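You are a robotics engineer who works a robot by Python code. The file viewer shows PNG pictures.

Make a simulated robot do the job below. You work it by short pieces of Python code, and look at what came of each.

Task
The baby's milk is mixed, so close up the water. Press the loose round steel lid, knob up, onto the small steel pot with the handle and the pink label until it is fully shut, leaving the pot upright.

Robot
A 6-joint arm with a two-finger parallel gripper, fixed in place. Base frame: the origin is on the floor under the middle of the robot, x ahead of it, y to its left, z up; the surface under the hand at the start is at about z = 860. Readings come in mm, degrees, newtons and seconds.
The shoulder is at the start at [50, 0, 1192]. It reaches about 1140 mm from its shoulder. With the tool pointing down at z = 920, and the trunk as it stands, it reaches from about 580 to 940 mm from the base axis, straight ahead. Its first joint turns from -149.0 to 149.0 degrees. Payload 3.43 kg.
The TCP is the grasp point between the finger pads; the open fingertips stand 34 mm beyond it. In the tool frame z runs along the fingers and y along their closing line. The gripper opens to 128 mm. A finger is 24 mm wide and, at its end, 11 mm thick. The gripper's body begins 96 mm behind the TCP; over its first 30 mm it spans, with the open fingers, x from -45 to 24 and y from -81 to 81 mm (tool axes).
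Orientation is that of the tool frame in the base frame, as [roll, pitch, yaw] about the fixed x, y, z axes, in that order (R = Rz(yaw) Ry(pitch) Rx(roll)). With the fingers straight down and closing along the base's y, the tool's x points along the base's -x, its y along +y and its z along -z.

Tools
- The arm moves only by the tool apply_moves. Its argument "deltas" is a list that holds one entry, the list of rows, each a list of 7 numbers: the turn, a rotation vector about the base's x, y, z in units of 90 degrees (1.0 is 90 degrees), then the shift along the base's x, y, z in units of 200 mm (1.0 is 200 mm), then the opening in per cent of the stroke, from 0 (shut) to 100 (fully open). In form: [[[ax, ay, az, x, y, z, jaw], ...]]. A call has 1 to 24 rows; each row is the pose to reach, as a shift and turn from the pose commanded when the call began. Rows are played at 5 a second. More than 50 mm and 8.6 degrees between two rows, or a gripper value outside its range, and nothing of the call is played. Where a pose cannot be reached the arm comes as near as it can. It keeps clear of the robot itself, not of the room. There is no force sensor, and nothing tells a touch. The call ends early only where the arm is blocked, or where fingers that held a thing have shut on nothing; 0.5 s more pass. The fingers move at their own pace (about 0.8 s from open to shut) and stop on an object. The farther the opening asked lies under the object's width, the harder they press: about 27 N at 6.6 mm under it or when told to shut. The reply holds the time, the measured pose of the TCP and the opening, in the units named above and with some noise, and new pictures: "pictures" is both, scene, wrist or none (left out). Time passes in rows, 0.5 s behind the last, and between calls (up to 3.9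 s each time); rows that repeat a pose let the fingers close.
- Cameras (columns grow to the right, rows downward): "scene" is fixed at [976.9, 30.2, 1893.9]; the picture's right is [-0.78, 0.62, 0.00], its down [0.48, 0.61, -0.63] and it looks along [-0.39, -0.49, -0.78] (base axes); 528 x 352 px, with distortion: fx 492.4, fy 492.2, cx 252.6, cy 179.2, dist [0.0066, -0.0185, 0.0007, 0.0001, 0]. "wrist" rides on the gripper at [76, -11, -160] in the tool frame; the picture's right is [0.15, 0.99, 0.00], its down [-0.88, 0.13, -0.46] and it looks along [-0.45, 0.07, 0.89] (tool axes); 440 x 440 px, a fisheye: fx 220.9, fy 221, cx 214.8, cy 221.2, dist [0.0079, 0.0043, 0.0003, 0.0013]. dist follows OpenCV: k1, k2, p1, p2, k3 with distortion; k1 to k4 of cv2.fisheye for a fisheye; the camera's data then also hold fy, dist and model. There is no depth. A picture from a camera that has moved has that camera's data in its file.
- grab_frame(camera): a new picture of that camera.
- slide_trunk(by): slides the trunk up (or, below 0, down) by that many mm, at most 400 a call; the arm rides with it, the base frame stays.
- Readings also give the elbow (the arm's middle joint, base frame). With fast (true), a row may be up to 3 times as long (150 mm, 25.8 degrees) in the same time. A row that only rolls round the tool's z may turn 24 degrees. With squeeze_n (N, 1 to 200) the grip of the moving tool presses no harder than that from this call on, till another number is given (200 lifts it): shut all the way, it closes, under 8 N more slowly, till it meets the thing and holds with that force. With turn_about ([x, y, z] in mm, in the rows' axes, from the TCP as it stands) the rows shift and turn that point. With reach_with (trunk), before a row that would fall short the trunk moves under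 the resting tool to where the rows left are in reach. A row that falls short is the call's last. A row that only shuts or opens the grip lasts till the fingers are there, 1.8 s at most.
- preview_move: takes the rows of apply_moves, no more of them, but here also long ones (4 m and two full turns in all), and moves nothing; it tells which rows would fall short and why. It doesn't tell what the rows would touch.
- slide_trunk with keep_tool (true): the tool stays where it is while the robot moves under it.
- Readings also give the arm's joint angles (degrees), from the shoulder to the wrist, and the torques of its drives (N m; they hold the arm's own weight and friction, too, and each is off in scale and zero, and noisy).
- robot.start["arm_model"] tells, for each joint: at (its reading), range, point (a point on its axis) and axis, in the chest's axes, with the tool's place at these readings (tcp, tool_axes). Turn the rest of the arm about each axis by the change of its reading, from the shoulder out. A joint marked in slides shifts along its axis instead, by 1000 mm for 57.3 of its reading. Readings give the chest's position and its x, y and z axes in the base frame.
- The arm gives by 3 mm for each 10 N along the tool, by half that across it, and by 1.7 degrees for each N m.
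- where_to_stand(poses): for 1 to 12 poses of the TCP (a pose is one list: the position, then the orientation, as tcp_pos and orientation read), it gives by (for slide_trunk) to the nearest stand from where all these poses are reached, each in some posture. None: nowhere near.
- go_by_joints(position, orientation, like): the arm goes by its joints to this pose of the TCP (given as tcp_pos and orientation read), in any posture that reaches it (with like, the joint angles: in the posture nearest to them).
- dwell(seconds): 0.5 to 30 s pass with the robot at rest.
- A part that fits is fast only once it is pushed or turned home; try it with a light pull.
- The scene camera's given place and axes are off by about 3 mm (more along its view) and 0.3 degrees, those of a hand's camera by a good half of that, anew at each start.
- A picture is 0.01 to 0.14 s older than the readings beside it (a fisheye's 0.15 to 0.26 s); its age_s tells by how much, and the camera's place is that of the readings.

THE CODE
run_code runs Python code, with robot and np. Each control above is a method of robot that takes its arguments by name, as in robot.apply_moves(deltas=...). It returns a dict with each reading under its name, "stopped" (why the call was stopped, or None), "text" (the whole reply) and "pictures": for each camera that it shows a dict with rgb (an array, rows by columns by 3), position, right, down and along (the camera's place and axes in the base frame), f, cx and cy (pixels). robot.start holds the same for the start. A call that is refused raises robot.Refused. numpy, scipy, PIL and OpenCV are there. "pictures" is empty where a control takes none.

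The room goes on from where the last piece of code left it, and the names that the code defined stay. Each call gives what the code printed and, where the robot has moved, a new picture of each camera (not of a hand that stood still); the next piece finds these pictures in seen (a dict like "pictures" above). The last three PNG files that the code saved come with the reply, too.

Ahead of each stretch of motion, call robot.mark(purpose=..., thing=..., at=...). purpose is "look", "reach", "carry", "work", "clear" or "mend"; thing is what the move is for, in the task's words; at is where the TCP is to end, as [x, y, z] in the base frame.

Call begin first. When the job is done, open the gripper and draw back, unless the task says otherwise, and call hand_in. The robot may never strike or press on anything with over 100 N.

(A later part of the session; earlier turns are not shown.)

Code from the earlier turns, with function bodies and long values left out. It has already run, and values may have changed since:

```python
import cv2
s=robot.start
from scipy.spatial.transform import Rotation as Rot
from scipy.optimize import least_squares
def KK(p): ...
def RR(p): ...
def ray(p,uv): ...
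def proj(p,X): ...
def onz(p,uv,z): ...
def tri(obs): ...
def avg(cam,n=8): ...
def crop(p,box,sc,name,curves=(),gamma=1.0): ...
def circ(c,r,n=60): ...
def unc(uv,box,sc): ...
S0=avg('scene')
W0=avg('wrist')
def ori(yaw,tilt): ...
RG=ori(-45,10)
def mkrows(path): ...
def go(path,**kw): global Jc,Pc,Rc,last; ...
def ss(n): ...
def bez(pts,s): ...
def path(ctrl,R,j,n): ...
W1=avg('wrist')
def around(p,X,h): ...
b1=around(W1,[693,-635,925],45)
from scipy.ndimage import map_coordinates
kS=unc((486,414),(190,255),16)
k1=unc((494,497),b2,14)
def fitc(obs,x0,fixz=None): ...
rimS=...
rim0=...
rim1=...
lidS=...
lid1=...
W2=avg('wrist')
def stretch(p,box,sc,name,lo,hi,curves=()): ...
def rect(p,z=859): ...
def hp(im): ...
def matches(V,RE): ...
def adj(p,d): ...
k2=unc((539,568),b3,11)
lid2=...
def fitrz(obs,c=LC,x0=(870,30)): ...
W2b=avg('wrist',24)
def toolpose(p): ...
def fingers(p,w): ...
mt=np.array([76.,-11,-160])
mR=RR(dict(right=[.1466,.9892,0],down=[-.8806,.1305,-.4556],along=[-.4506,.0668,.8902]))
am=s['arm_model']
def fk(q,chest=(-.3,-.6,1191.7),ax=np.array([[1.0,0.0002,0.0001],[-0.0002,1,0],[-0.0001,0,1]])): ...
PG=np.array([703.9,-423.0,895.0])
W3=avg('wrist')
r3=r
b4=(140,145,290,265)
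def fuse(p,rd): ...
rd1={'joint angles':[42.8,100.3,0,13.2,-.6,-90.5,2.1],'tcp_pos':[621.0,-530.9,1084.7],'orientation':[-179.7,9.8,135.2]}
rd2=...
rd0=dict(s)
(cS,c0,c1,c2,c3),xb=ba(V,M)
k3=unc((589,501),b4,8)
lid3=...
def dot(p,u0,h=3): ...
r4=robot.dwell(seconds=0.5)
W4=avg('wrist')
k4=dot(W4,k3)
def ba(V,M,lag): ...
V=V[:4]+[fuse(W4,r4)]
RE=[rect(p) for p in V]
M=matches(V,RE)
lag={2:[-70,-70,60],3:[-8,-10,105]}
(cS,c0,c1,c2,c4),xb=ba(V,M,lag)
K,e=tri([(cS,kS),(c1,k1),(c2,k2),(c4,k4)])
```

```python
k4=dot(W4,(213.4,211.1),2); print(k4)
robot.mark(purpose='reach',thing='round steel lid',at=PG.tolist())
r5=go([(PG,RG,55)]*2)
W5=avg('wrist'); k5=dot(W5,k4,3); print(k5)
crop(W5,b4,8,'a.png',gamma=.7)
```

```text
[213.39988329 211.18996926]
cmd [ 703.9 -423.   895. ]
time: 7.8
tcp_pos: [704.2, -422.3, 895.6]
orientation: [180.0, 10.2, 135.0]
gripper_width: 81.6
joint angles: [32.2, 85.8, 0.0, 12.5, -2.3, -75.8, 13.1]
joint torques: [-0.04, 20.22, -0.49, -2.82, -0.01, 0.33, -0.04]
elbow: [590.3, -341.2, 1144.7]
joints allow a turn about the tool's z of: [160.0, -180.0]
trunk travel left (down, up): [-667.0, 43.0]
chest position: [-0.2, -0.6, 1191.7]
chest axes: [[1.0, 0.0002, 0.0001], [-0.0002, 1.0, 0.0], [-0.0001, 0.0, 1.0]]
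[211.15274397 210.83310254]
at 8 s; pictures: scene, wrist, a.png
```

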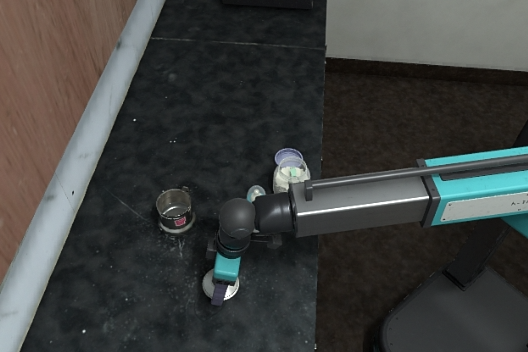

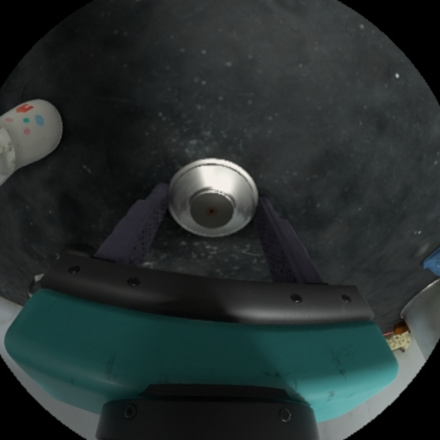

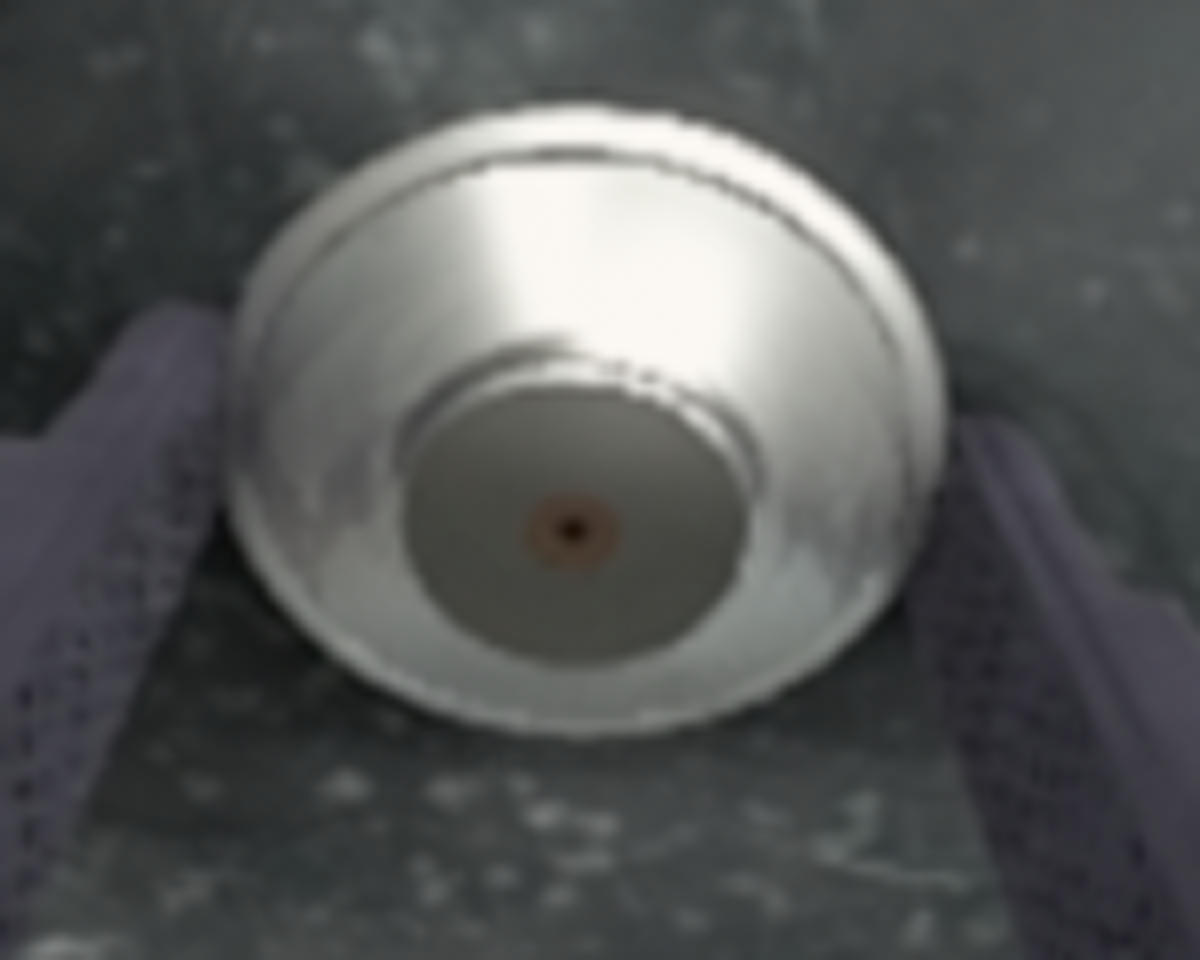

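```python
def ss(n):
    t=np.arange(1,n+1)/n; return t**3*(10-15*t+6*t*t)
RP=ori(-15,10)
PH=np.array([686.6,-630.9,1000.])
pth=path([[704,-423,1010],[698,-510,1050],[687,-631,1045],PH],RP,55,15)
print(np.array([[*p[0],np.hypot(*(p[0][:2]-PH[:2]))] for p in pth]).round(0))
pv=robot.preview_move(deltas=[mkrows(pth+[(PH+[4,-4,-35],RP,55)])])['text'];print(pv)
if pv.startswith('every'):
    robot.mark(purpose='carry',thing='round steel lid',at=[686.6,-630.9,976])
    r6=go(pth); print(fk(r6['joint angles']))
    W6=avg('wrist');S6=avg('scene'); k6=dot(W6,k5,3); print(k6)
    crop(W6,(140,110,290,260),8,'a.png',gamma=.6)
    crop(S6,(140,160,215,245),13,'b.png',gamma=.6)
```

```text
[[ 704. -423.  896.  209.]
 [ 704. -423.  904.  208.]
 [ 704. -425.  920.  207.]
 [ 703. -430.  945.  201.]
 [ 702. -444.  973.  188.]
 [ 701. -468.  999.  164.]
 [ 698. -501. 1019.  130.]
 [ 695. -540. 1030.   91.]
 [ 692. -577. 1032.   55.]
 [ 689. -605. 1027.   27.]
 [ 688. -621. 1018.   10.]
 [ 687. -629. 1010.    2.]
 [ 687. -631. 1003.    0.]
 [ 687. -631. 1000.    0.]
 [ 687. -631. 1000.    0.]]
every row is in reach
cmd [ 686.6 -630.9 1000. ]
time: 10.9
tcp_pos: [687.8, -632.0, 1000.1]
orientation: [-180.0, 10.1, 164.7]
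gripper_width: 81.6
joint angles: [46.1, 93.3, 0.0, 19.5, 5.1, -84.6, -31.0]
joint torques: [0.09, 24.14, -0.95, 0.55, 0.17, 0.24, -0.02]
elbow: [578.0, -546.6, 1234.2]
joints allow a turn about the tool's z of: [200.0, -140.0]
trunk travel left (down, up): [-667.0, 43.0]
chest position: [-0.3, -0.7, 1191.7]
chest axes: [[1.0, 0.0001, 0.0001], [-0.0001, 1.0, 0.0001], [-0.0001, -0.0001, 1.0]]
(array([ 687. , -631. ,  999.2]), array([-179.9 ,   10.08,  164.82]))
[208.5290559 214.3950369]
at 12 s; pictures: scene, wrist, a.png, b.png
```

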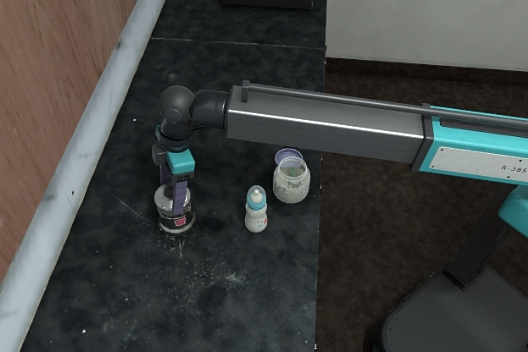

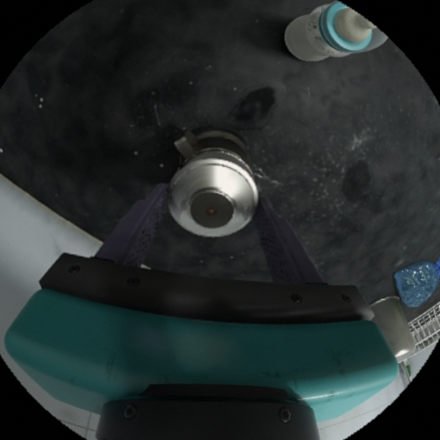

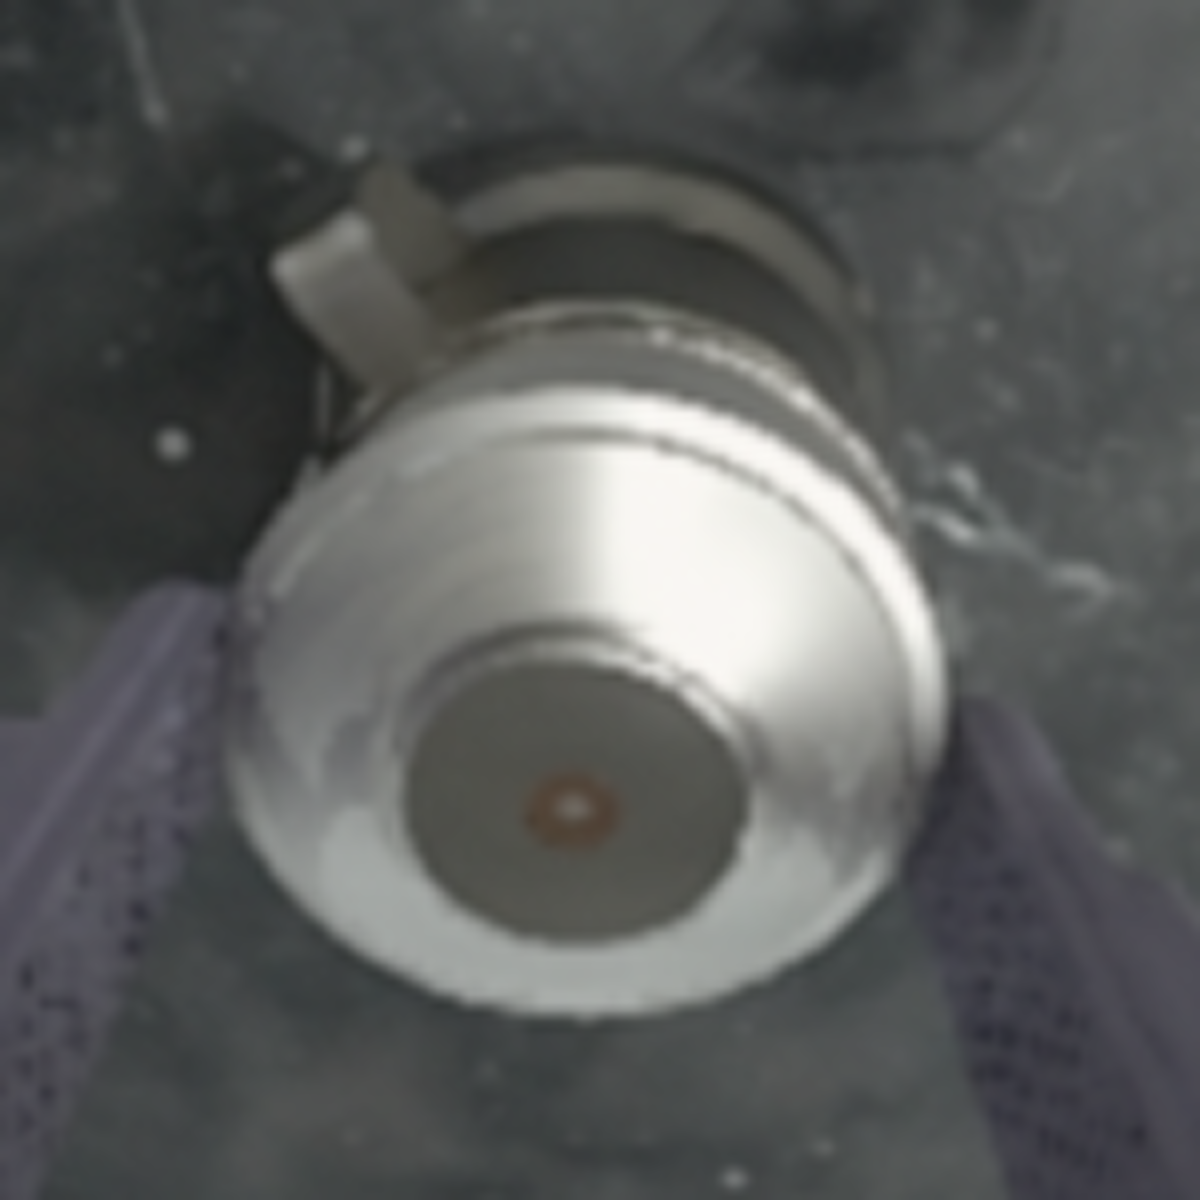

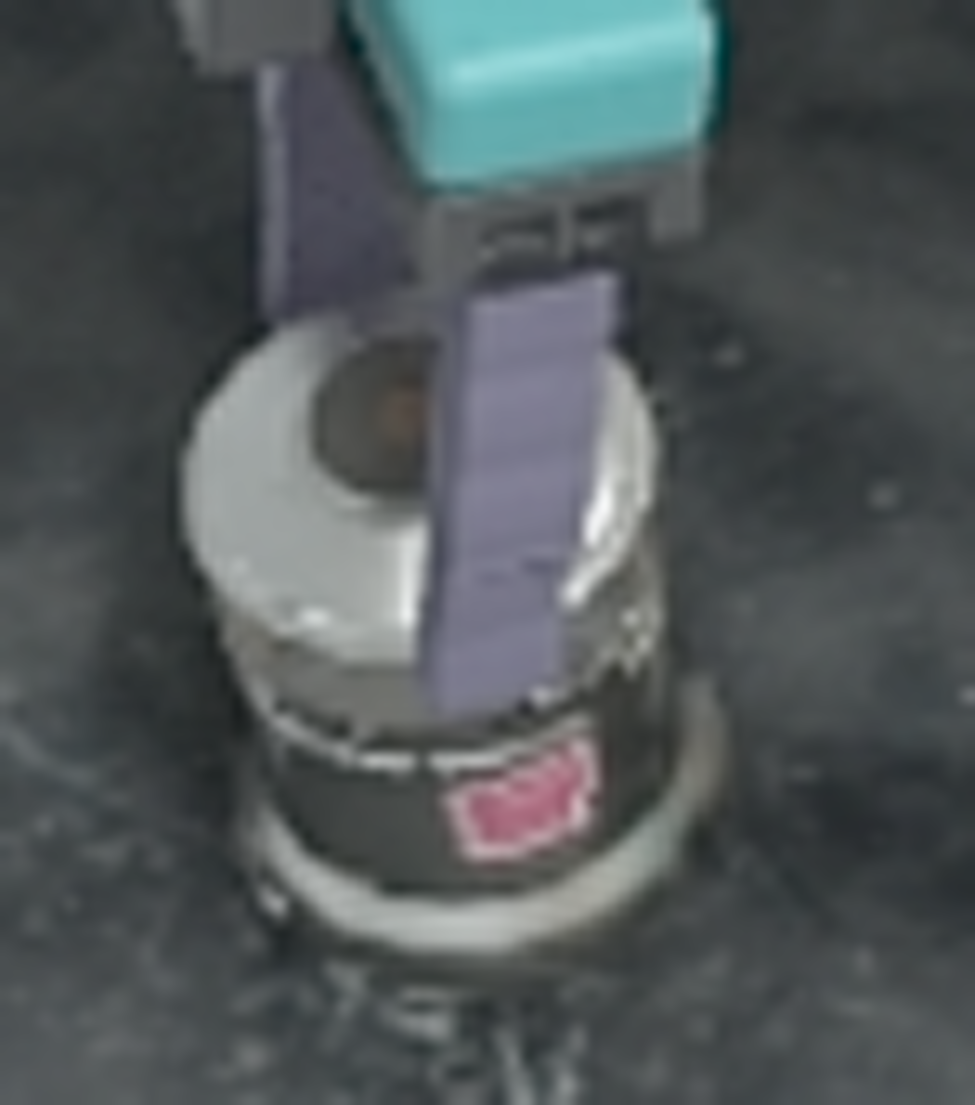

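```python
V=V[:5]+[fuse(W6,r6)]; RE=[rect(p) for p in V]; M=matches(V,RE)
print({(i,5):int(((M[:,0]==i)&(M[:,1]==5)).sum()) for i in range(5)},toolpose(W6)[0])
b6=(140,110); bS6=(140,160)
fw=unc([(158,303),(150,490),(1012,422),(968,598)],b4,8)
fs=unc([(140,357),(230,312),(577,743),(672,692)],(202,60),12)
def ba(V,M,lag):
    n=len(V); N=13+6*(n-1); L=N+len(lag)
    def cams(x):
        C=[adj(V[0],x[:6])]+[adj(p,x[6:12]+x[13+6*k:19+6*k]) for k,p in enumerate(V[1:])]
        for m,(k,d) in enumerate(lag.items()): C[k]['position']=C[k]['position']+x[N+m]*np.array(d)/np.linalg.norm(d)
        return C
    def f(x):
        C=cams(x); out=[]
        for i in range(n):
            for j in range(i+1,n):
                m=M[(M[:,0]==i)&(M[:,1]==j)]
                if len(m): out.append(((onz(C[i],m[:,2:4],x[12])-onz(C[j],m[:,4:6],x[12]))[:,:2]/1.).ravel())
        a,w,th=x[L:L+3]
        F=np.array([[a,-50-w,34],[-a,-50-w,34],[a,50+w,34],[-a,50+w,34]])@V[4]['R'].T+V[4]['t']
        out.append(((proj(adj(V[4],x[6:12]),F)-fw)/.8).ravel())
        F=np.array([[-a,-64-w,34],[a,-64-w,34],[-a,64+th,34],[a,64+th,34]])@V[1]['R'].T+V[1]['t']
        out.append(((proj(C[0],F)-fs)/.7).ravel())
        for c,k in((0,kS),(2,k1),(3,k2),(4,k4)): out.append((proj(C[c],x[L+3:L+6])[0]-k)/.25)
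        out+= [x[:6]/[2,2,4,.25,.25,.25],x[6:12]/[1.2,1.2,2,.15,.15,.15],x[13:N]/np.tile([.4,.4,.4,.08,.08,.08],n-1),x[N:L]/4,(x[L:L+3]-[10.5,.5,10])/1.]
        return np.concatenate(out)
    x0=np.r_[np.zeros(L),10.5,.5,10,707,-426,882];x0[12]=859
    r=least_squares(f,x0,loss='soft_l1')
    print(len(M),np.std(r.fun),np.median(abs(r.fun)));print(r.x[:13].round(2));print(r.x[13:N].reshape(-1,6).round(2),r.x[N:].round(2))
    return cams(r.x),r.x
(cS,c0,c1,c2,c4,c6),xb=ba(V,M,lag)
K=xb[-3:]
rim6=unc([(440,362),(520,334),(600,327),(660,335),(710,347),(765,375),(805,402),(850,450),(895,510)],b6,8)
pot,e=fitc([(cS,rimS),(c0,rim0),(c1,rim1),(c6,rim6)],[693,-635,941,40]);print('pot',pot,e)
print('pot w/o 6',fitc([(cS,rimS),(c0,rim0),(c1,rim1)],[693,-635,941,40]))
lid0,e=fitc([(cS,lidS),(c1,lid1),(c2,lid2)],[709,-427,870,40]);print('lid on table',lid0)
K5=onz(c4,k5,K[2])[0]; Kcam=RR(c4)@(K5-c4['position']); ncam=RR(c4)@[0,0,1]
K6=c6['position']+Kcam@RR(c6); print('knob now',K6,'normal',ncam@RR(c6), 'in tool',(K5-V[4]['t'])@V[4]['R'])
cS6=dict(cS);cS6['rgb']=S6['rgb']
lid6=unc([(228,700),(265,545),(370,432),(480,395),(590,383),(720,413),(840,490),(920,590),(947,700),(915,825),(810,935),(700,998),(580,1018),(460,998),(340,935),(255,830)],b6,8)
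lidS6=unc([(181,490),(200,410),(260,342),(215,570),(285,632),(380,662),(590,590),(642,520),(656,450),(630,380)],bS6,13)
print('lid now',fitc([(cS6,lidS6),(c6,lid6)],[691,-632,971,42]))
dz=K[2]-lid0[2]
cv=[(circ(pot[:3],pot[3]),(0,255,0)),(circ(K6-[0,0,dz],lid0[3]),(255,0,0)),(circ(K6,18.3,30),(255,0,0))]
crop(c6,(140,110,290,260),8,'a.png',cv,gamma=.6)
crop(cS6,(140,160,215,245),13,'b.png',cv,gamma=.6)
```

```text
{(0, 5): 181, (1, 5): 79, (2, 5): 200, (3, 5): 133, (4, 5): 83} [ 685.94799178 -632.21290048  999.42147435]
1574 0.452252126730571 0.14901297409176095
[  2.85   0.41   0.62  -0.04  -0.03  -0.07   2.09  -1.13   0.46   0.09
  -0.1   -0.03 859.4 ]
[[ 0.08  0.39  0.08 -0.03  0.02  0.02]
 [ 0.21  0.16 -0.41  0.03  0.03 -0.06]
 [-0.13  0.23  0.17  0.02 -0.06 -0.01]
 [-0.24 -0.37  0.33  0.16 -0.02  0.03]
 [-0.08 -0.14 -0.2  -0.02  0.04  0.01]] [   0.28    1.52   11.55    0.58   10.55  707.24 -425.05  882.29]
pot [ 690.47 -631.24  946.68   40.29] 0.55
pot w/o 6 (array([ 690.55, -631.17,  946.74,   40.26]), np.float64(0.56))
lid on table [ 707.43 -424.88  867.18   42.53]
knob now [ 689.61969068 -632.85747077  986.85086456] normal [0.00517525 0.00104203 0.99998607] in tool [-1.25247941 -0.42752174 13.27881227]
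lid now (array([ 689.84, -633.06,  971.04,   42.34]), np.float64(0.76))
at 12 s; pictures: a.png, b.png
```

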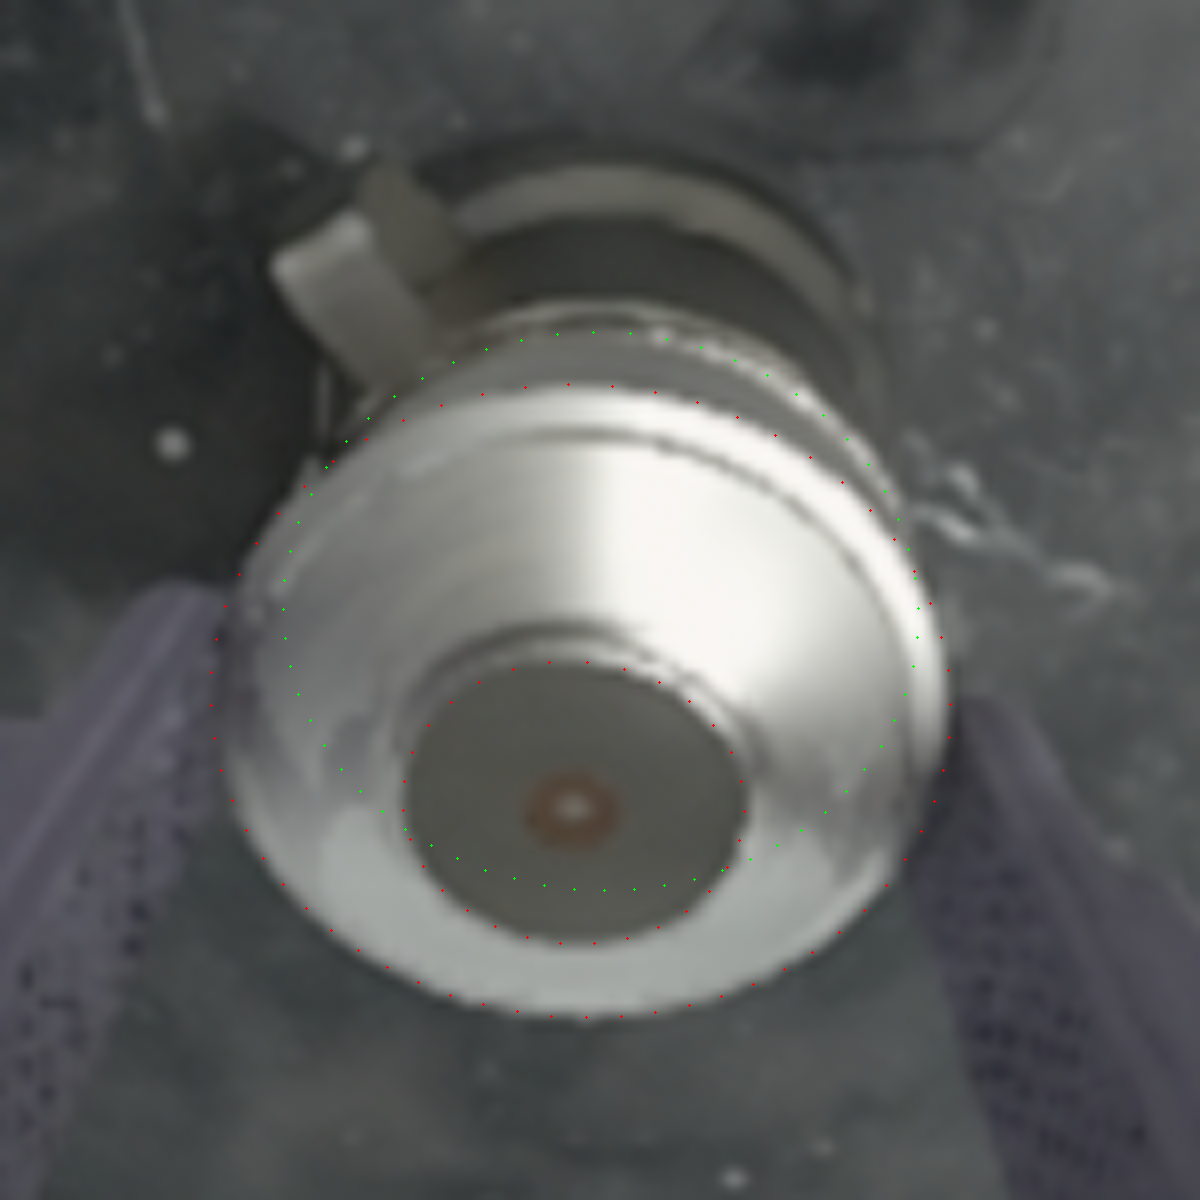

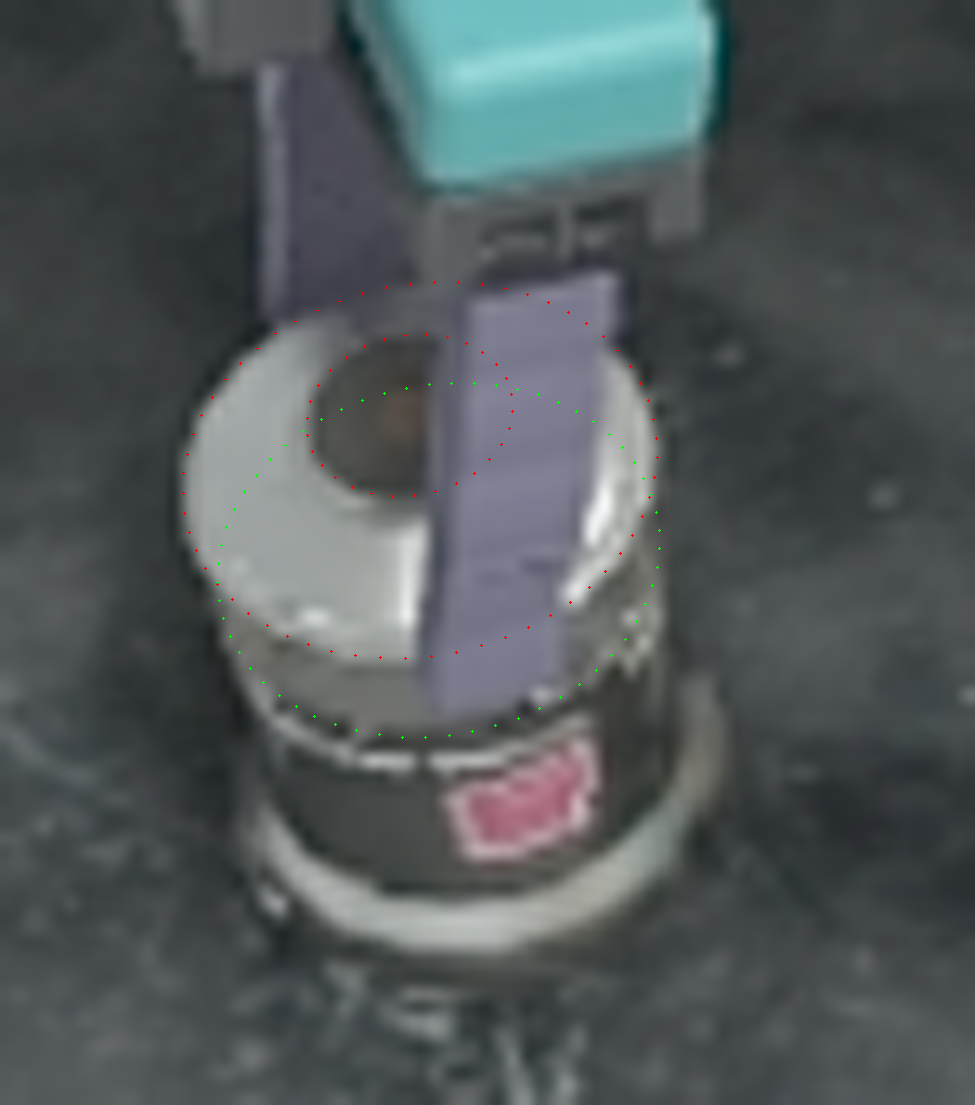

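```python
PS=np.array([687.3,-629.3,981.])
robot.mark(purpose='carry',thing='round steel lid',at=PS.tolist())
r7=go(path([[687.3,-629.3,994],[687.3,-629.3,987],PS],RP,55,6)); print(fk(r7['joint angles']))
W7=avg('wrist');S7=avg('scene')
def locate(W,rd):
    # wrist pose from counter texture, against the refined hover view
    p=adj(fuse(W,rd),xb[6:12]); m=matches([c6,c6,p][::2],[rect(c6),rect(p)]) 
    X=onz(c6,m[:,2:4],xb[12])
    f=lambda d:np.r_[((proj(adj(p,d),X)-m[:,4:6])/.2).ravel(),d/[2,2,2,.5,.5,.5]]
    r=least_squares(f,np.zeros(6),loss='soft_l1'); c=adj(p,r.x)
    print(len(m),r.x.round(2),'knob if not slipped',(c['position']+Kcam@RR(c)).round(2),(ncam@RR(c)).round(3)); return c
c7=locate(W7,r7)
def show(c,S):
    Kn=c['position']+Kcam@RR(c); q=dict(c6);q['rgb']=c['rgb']
    held=[(circ(K6-[0,0,dz],lid0[3]),(255,0,0)),(circ(K6,18.3,30),(255,0,0)),(((circ(pot[:3],pot[3])-c['position'])@RR(c).T)@RR(c6)+c6['position'],(0,255,0))]
    crop(q,(140,110,290,260),8,'a.png',held,gamma=.6)
    q=dict(cS);q['rgb']=S['rgb']
    crop(q,(140,160,215,245),13,'b.png',[(circ(Kn-[0,0,dz],lid0[3]),(255,0,0)),(circ(Kn,18.3,30),(255,0,0))],gamma=.6)
show(c7,S7)
```

```text
cmd [ 687.3 -629.3  981. ]
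time: 13.2
tcp_pos: [688.7, -629.3, 980.8]
orientation: [-179.8, 10.1, 164.7]
gripper_width: 81.6
joint angles: [46.0, 92.1, 0.0, 19.4, 5.0, -83.3, -30.9]
joint torques: [-0.69, 23.23, -0.83, -0.71, 0.31, 0.24, -0.08]
elbow: [579.6, -546.0, 1221.2]
joints allow a turn about the tool's z of: [200.0, -140.0]
trunk travel left (down, up): [-667.0, 43.0]
chest position: [-0.2, -0.7, 1191.7]
chest axes: [[1.0, 0.0001, 0.0001], [-0.0001, 1.0, 0.0001], [-0.0001, -0.0001, 1.0]]
(array([ 687.4, -629.9,  981.2]), array([-179.79,   10.11,  164.73]))
273 [ 0.11  0.15  0.09 -0.04 -0.02 -0.01] knob if not slipped [ 690.95 -630.91  967.98] [0.006 0.002 1.   ]
at 14 s; pictures: scene, wrist, a.png, b.png
```

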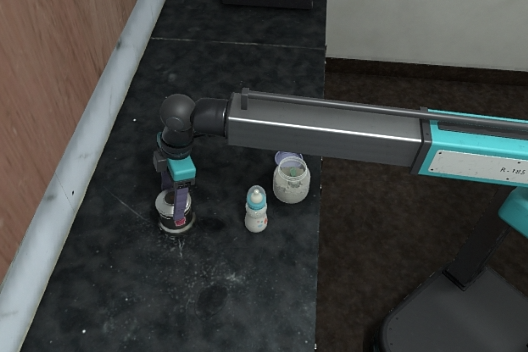

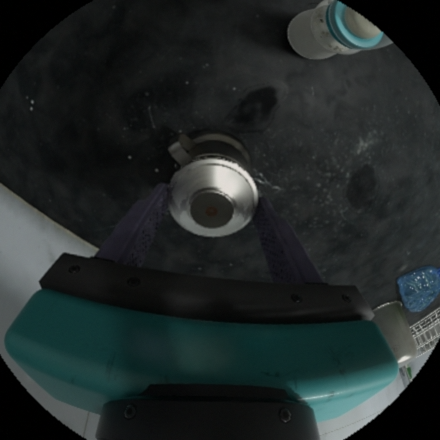

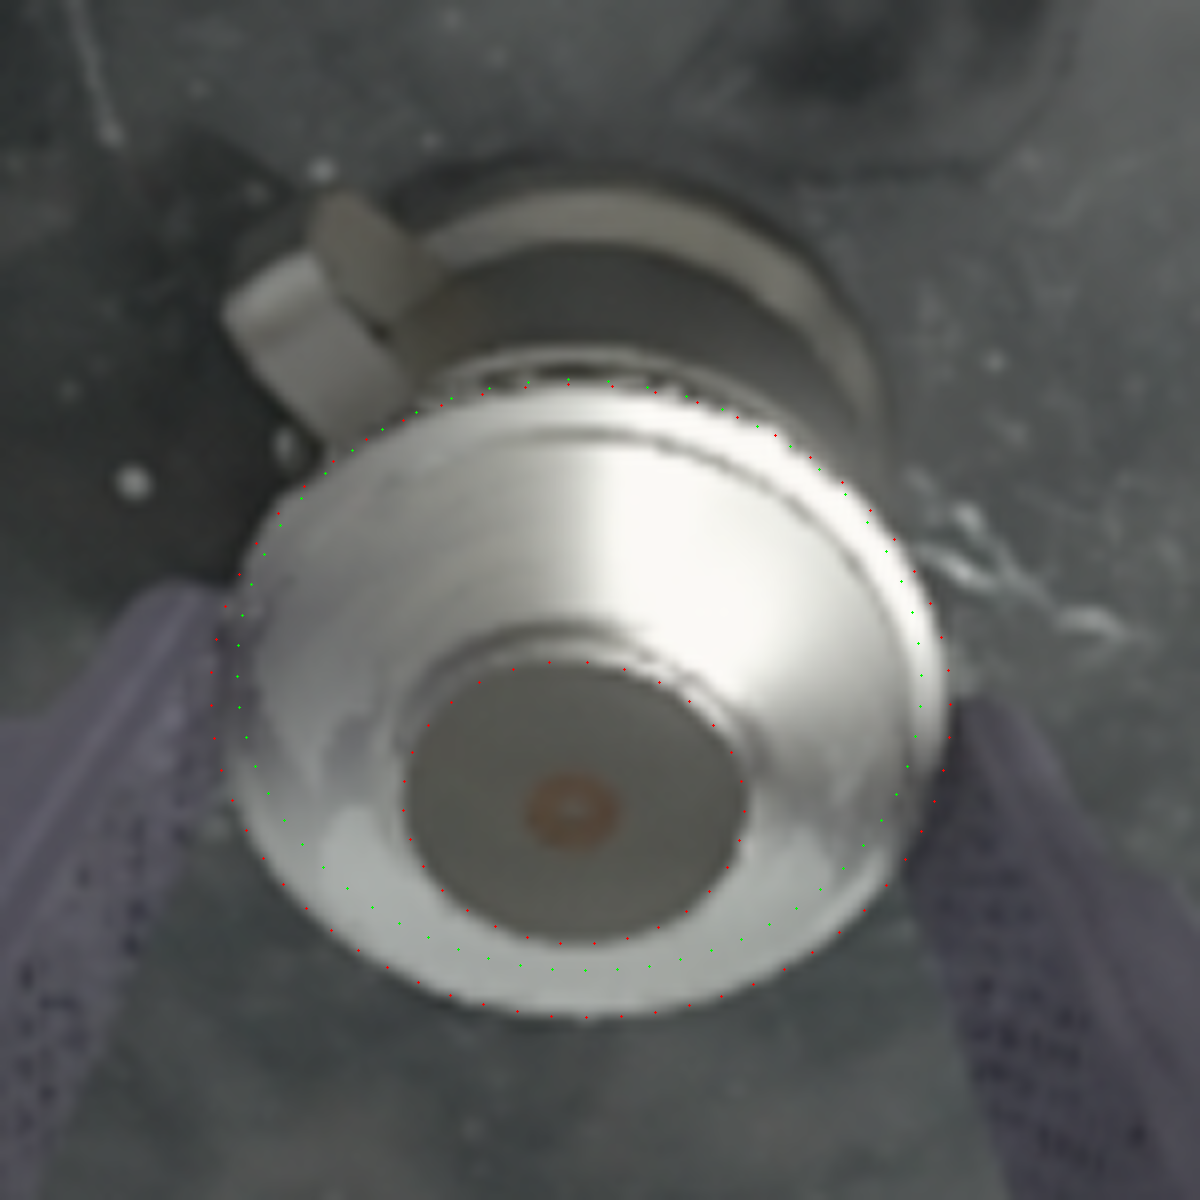

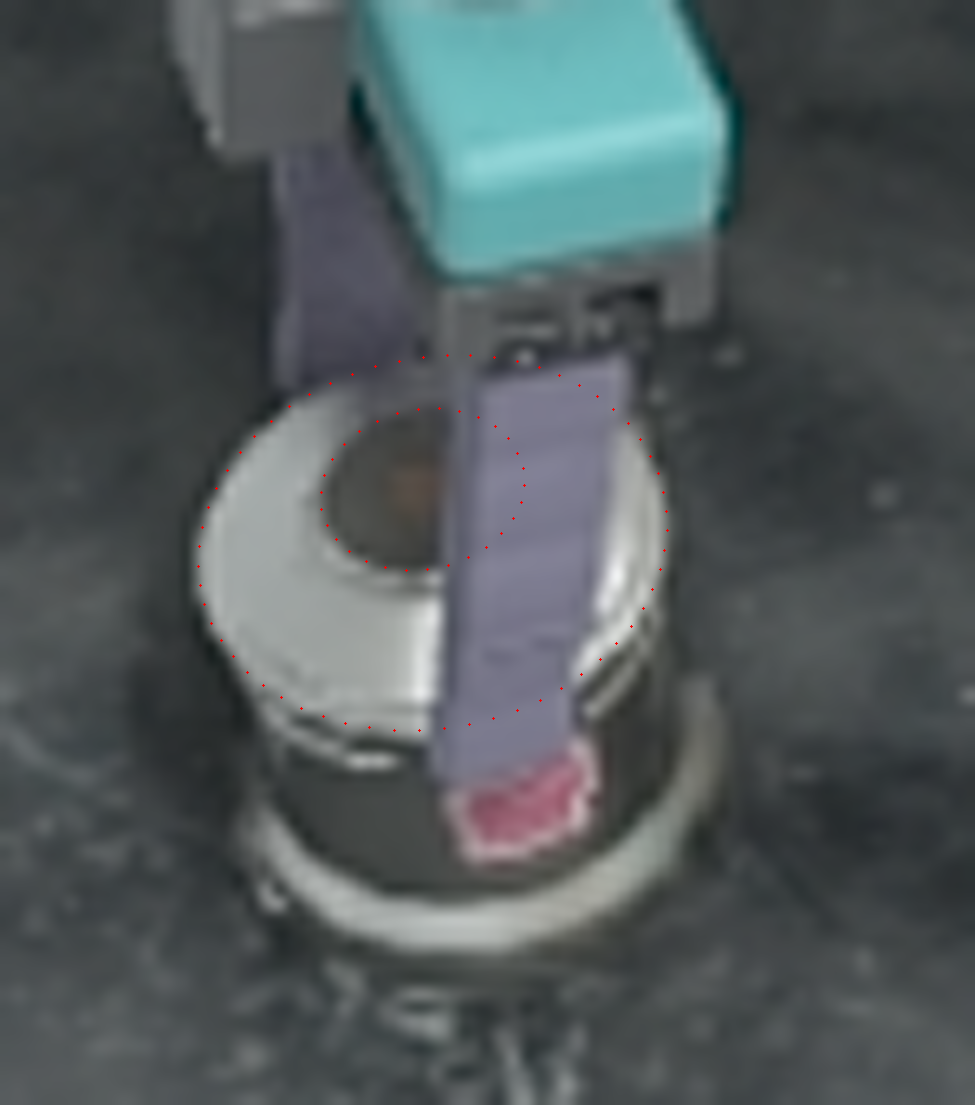

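```python
PP=np.array([687.3,-629.6,969.])
robot.mark(purpose='work',thing='round steel lid',at=[687.3,-629.6,976])
r8=go(path([PP],RP,55,6)); print(fk(r8['joint angles']))
W8=avg('wrist');S8=avg('scene'); c8=locate(W8,r8); show(c8,S8)
```

```text
cmd [ 687.3 -629.6  969. ]
time: 15.0
tcp_pos: [687.3, -629.5, 978.9]
orientation: [-180.0, 10.4, 165.0]
gripper_width: 81.6
joint angles: [46.1, 91.8, 0.0, 19.5, 5.2, -82.9, -31.3]
joint torques: [-0.8, 9.79, -1.44, -1.59, 0.14, -0.54, -0.24]
elbow: [575.7, -548.9, 1215.4]
joints allow a turn about the tool's z of: [200.0, -140.0]
trunk travel left (down, up): [-667.0, 43.0]
chest position: [-1.5, 2.0, 1193.0]
chest axes: [[1.0, 0.0001, 0.0013], [-0.0001, 1.0, -0.0008], [-0.0013, 0.0008, 1.0]]
(array([ 688.5, -632.1,  976.9]), array([-179.84,   10.3 ,  164.98]))
261 [ 0.63 -0.06 -0.89  0.01 -0.01  0.06] knob if not slipped [ 690.31 -631.48  965.26] [0.    0.003 1.   ]
at 15 s; pictures: scene, wrist, a.png, b.png
```

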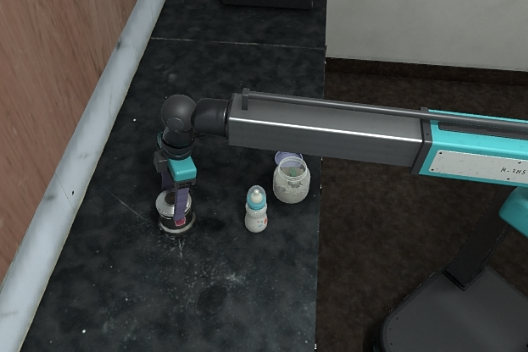

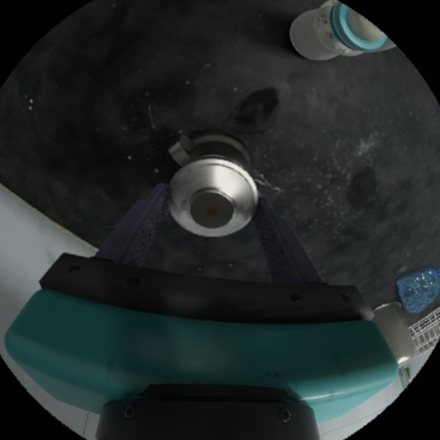

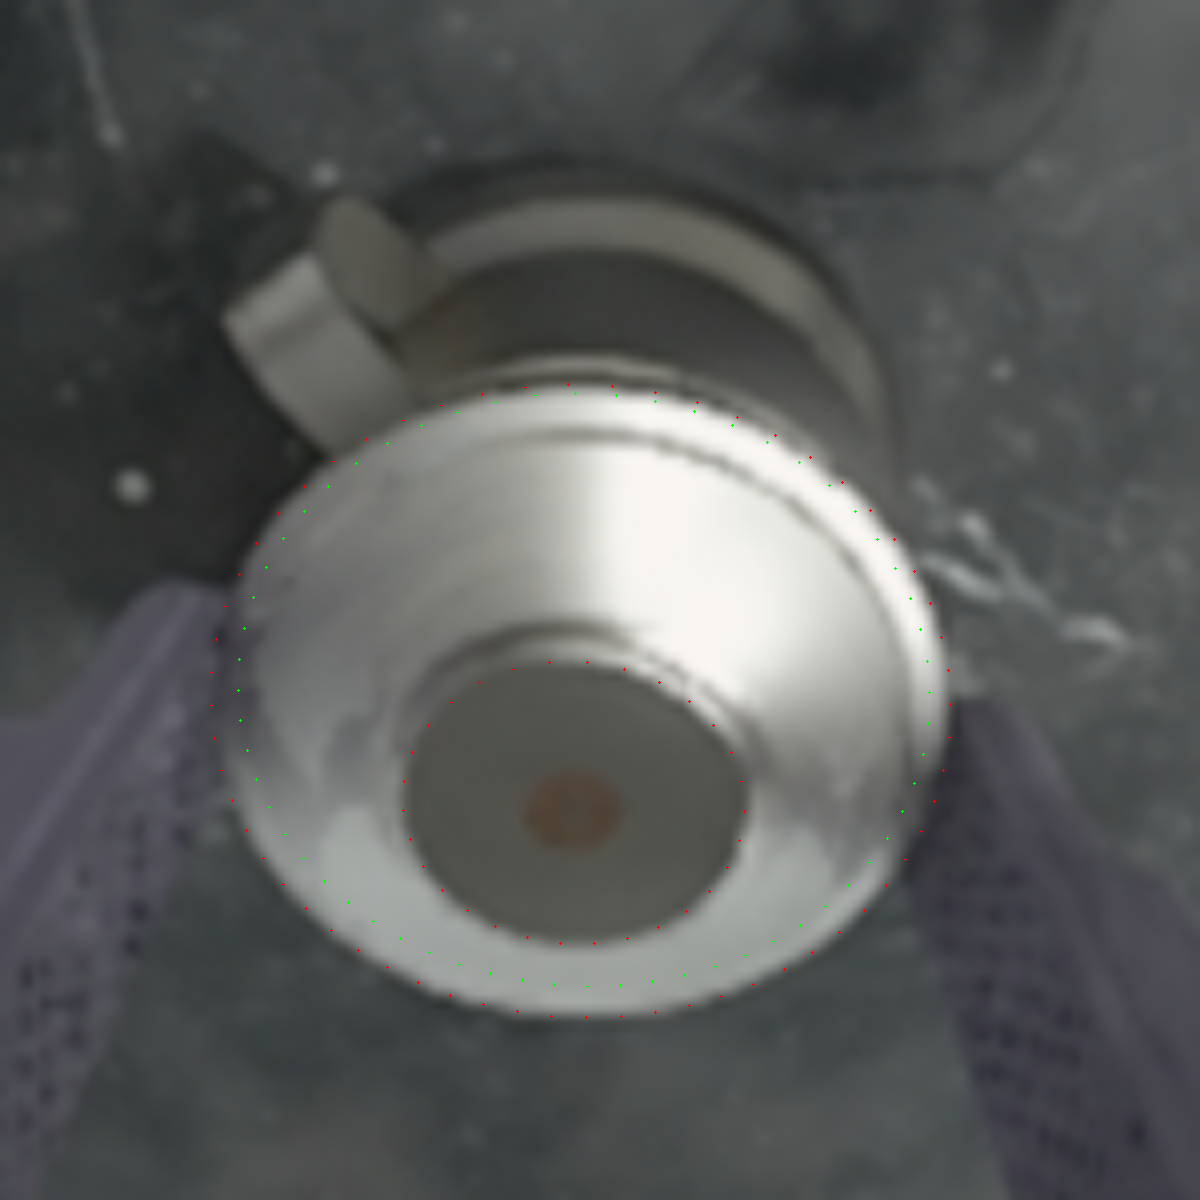

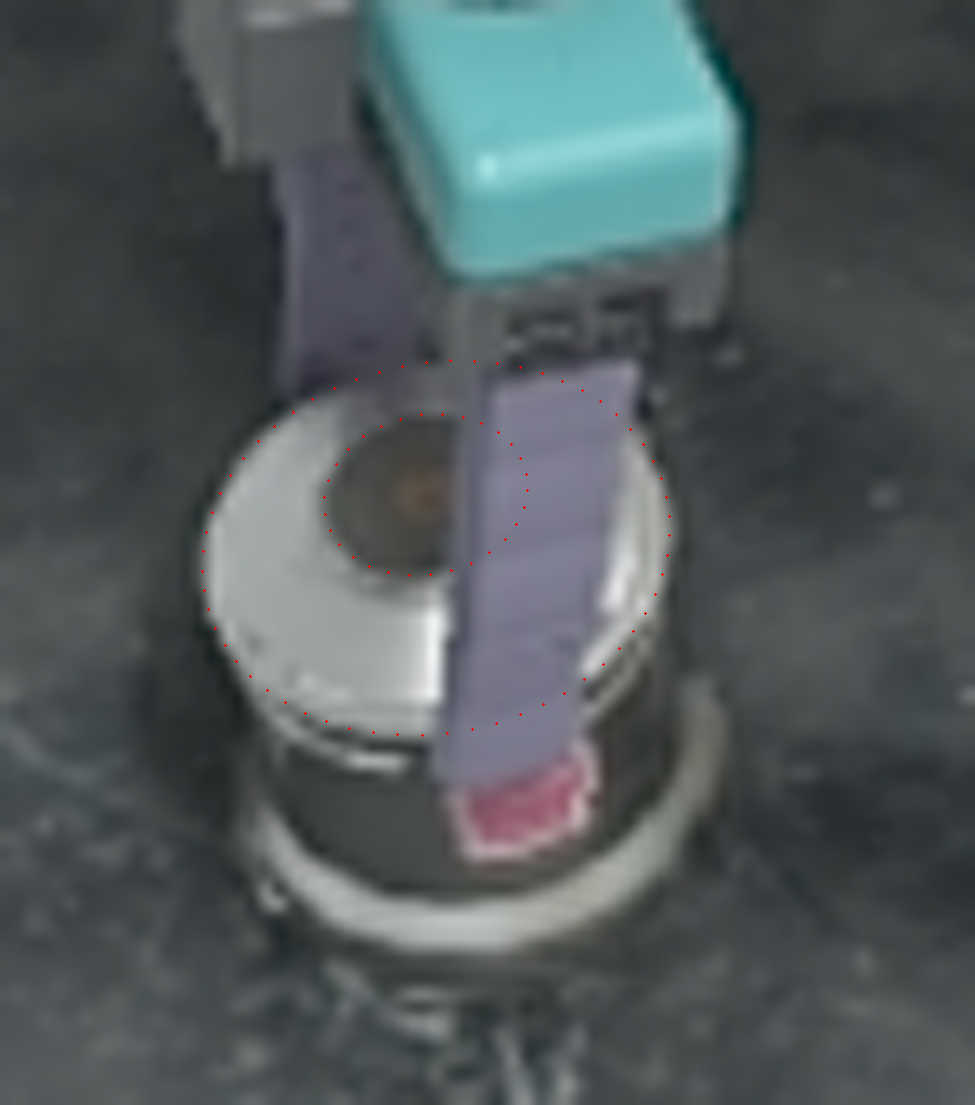

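```python
PP=np.array([687.8,-630.,959.])
robot.mark(purpose='work',thing='round steel lid',at=[687.3,-629.6,976])
r9=go(path([PP],RP,55,5)); print(fk(r9['joint angles'],r9['chest position'],np.array(r9['chest axes'])))
W9=avg('wrist');S9=avg('scene'); c9=locate(W9,r9); show(c9,S9)
```

```text
cmd [ 687.8 -630.   959. ]
time: 16.5
tcp_pos: [686.8, -629.1, 972.7]
orientation: [-179.6, 10.6, 165.1]
gripper_width: 82.5
joint angles: [46.0, 91.3, 0.0, 19.5, 5.2, -82.3, -31.5]
joint torques: [-1.41, 1.14, -1.63, 0.21, 0.12, -0.65, -0.1]
elbow: [576.6, -546.9, 1210.1]
joints allow a turn about the tool's z of: [200.0, -140.0]
trunk travel left (down, up): [-667.0, 43.0]
chest position: [-2.6, 1.1, 1192.7]
chest axes: [[1.0, 0.0001, 0.002], [-0.0001, 1.0, -0.0015], [-0.002, 0.0015, 1.0]]
(array([ 688.1, -630.2,  972.7]), array([-179.7 ,   10.51,  165.25]))
241 [ 0.27 -0.28 -1.75  0.01  0.    0.04] knob if not slipped [ 690.51 -631.46  959.57] [-0.001  0.007  1.   ]
at 17 s; pictures: scene, wrist, a.png, b.png
```

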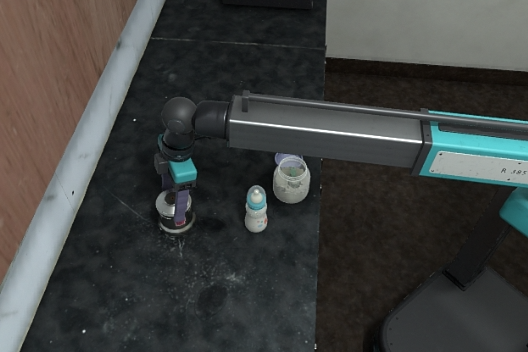

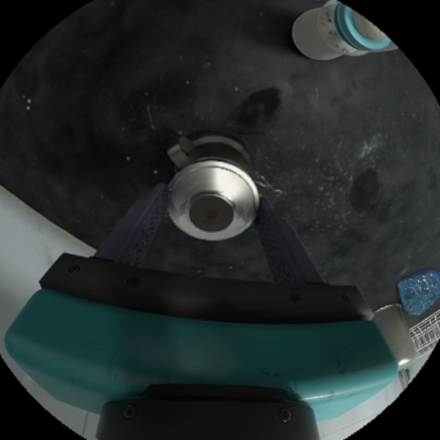

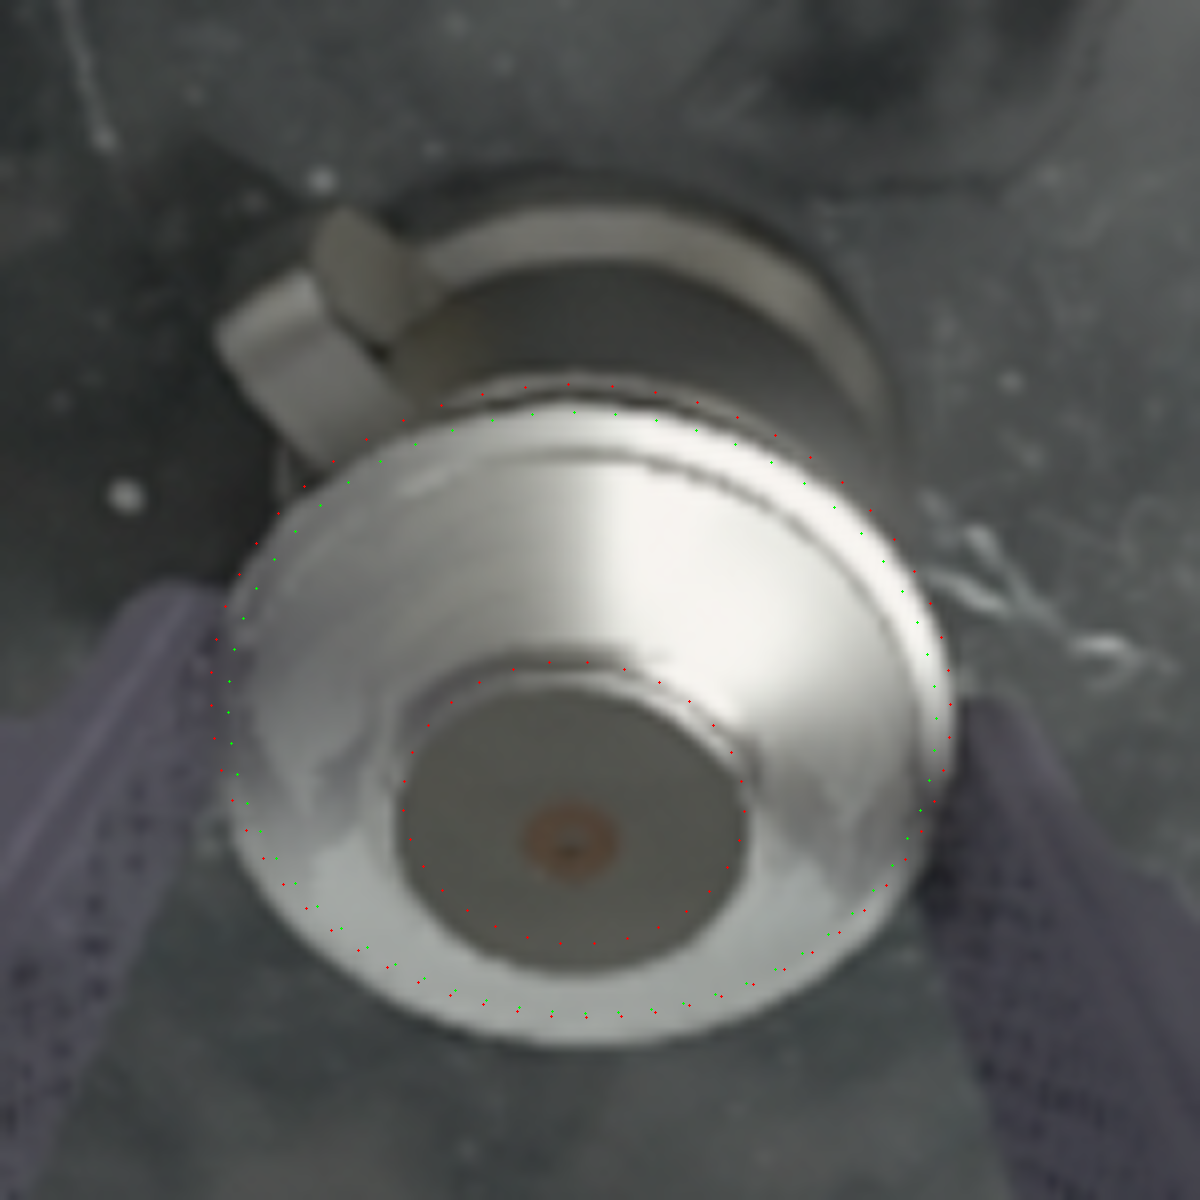

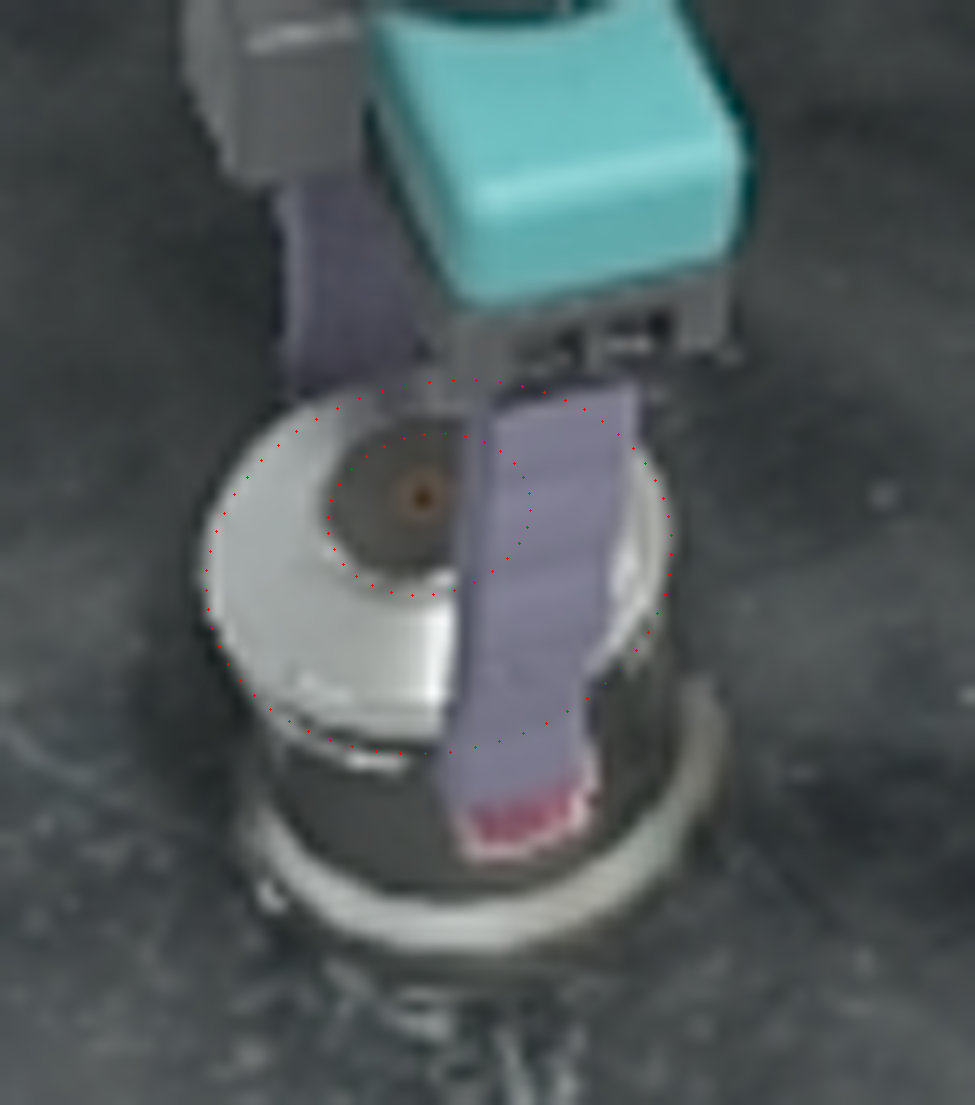

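```python
def edgefit(c,C,r,ang,span=2.5,sign=1):
    g=np.array(c['rgb'],float).mean(2); out=[]
    for a in np.radians(ang):
        rr=np.linspace(r-span,r+span,51); X=np.c_[C[0]+rr*np.cos(a),C[1]+rr*np.sin(a),np.full(51,C[2])]
        u=proj(c,X); v=map_coordinates(g,[u[:,1],u[:,0]],order=3); d=sign*np.gradient(v); out.append(u[d.argmax()])
    return np.array(out)
def ringc(c,u0,h=9):
    im=np.array(c['rgb'],float); x,y=np.round(u0).astype(int); sub=im[y-h:y+h+1,x-h:x+h+1]
    w=np.clip((sub[...,0]-sub[...,1])/(sub[...,0]+sub[...,1])-.03,0,.06); Y,X=np.mgrid[y-h:y+h+1,x-h:x+h+1]
    return np.array([(w*X).sum(),(w*Y).sum()])/w.sum()
for nm,c,S in(('6',c6,S6),('7',c7,S7),('8',c8,S8),('9',c9,S9)):
    q=dict(cS);q['rgb']=S['rgb']
    z0={'6':986.8,'7':968,'8':965.3,'9':965}[nm]; C=[690.5,-631.5,z0]
    for it in range(2):
        ew=edgefit(c,C,18.3,np.arange(0,360,10),2); es=edgefit(q,C,18.3,np.arange(-100,75,10),3)
        o,e=fitc([(c,ew),(q,es)],[*C,18.3]); C=o[:3]
    print(nm,o,e,ringc(c,proj(c,C)[0]).round(2))
beadW=unc([(470,335),(530,312),(600,303),(680,315),(750,345),(810,385)],b6,8)
bead9=unc([(460,398),(520,382),(580,378),(660,388),(740,415),(810,455)],b6,8)
beadS=unc([(265,660),(320,682),(400,697),(480,697),(550,682),(640,640),(700,568)],(145,175),16)
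print('bead',fitrz([(c6,beadW),(c9,bead9),(cS,beadS),(c1,unc([(380,350),(495,324),(590,338),(680,378)],b1,12))],pot[:2],(940,42)))
print(ringc(W5,k5))
```

```text
6 [ 689.64 -632.79  986.86   18.57] 0.52 [211.09 210.86]
7 [ 691.04 -630.95  967.88   18.62] 0.34 [211.14 210.87]
8 [ 690.67 -631.5   964.9    18.66] 0.38 [211.05 210.83]
9 [ 690.61 -631.55  964.87   18.69] 0.34 [210.94 214.55]
bead (array([937.92,  40.57]), array([-0.5,  0.1,  0.4,  0.1, -0.4, -0.5, -0.2,  0.1,  0.1, -0.1, -0.1,
        0. ,  1.6,  0.4, -0.6, -0.6, -0.4,  0.3, -0.8,  0.1,  0.7,  0.4,
       -0.1]))
[211.07620273 211.00845681]
at 17 s; pictures: none, as the robot has not moved
```

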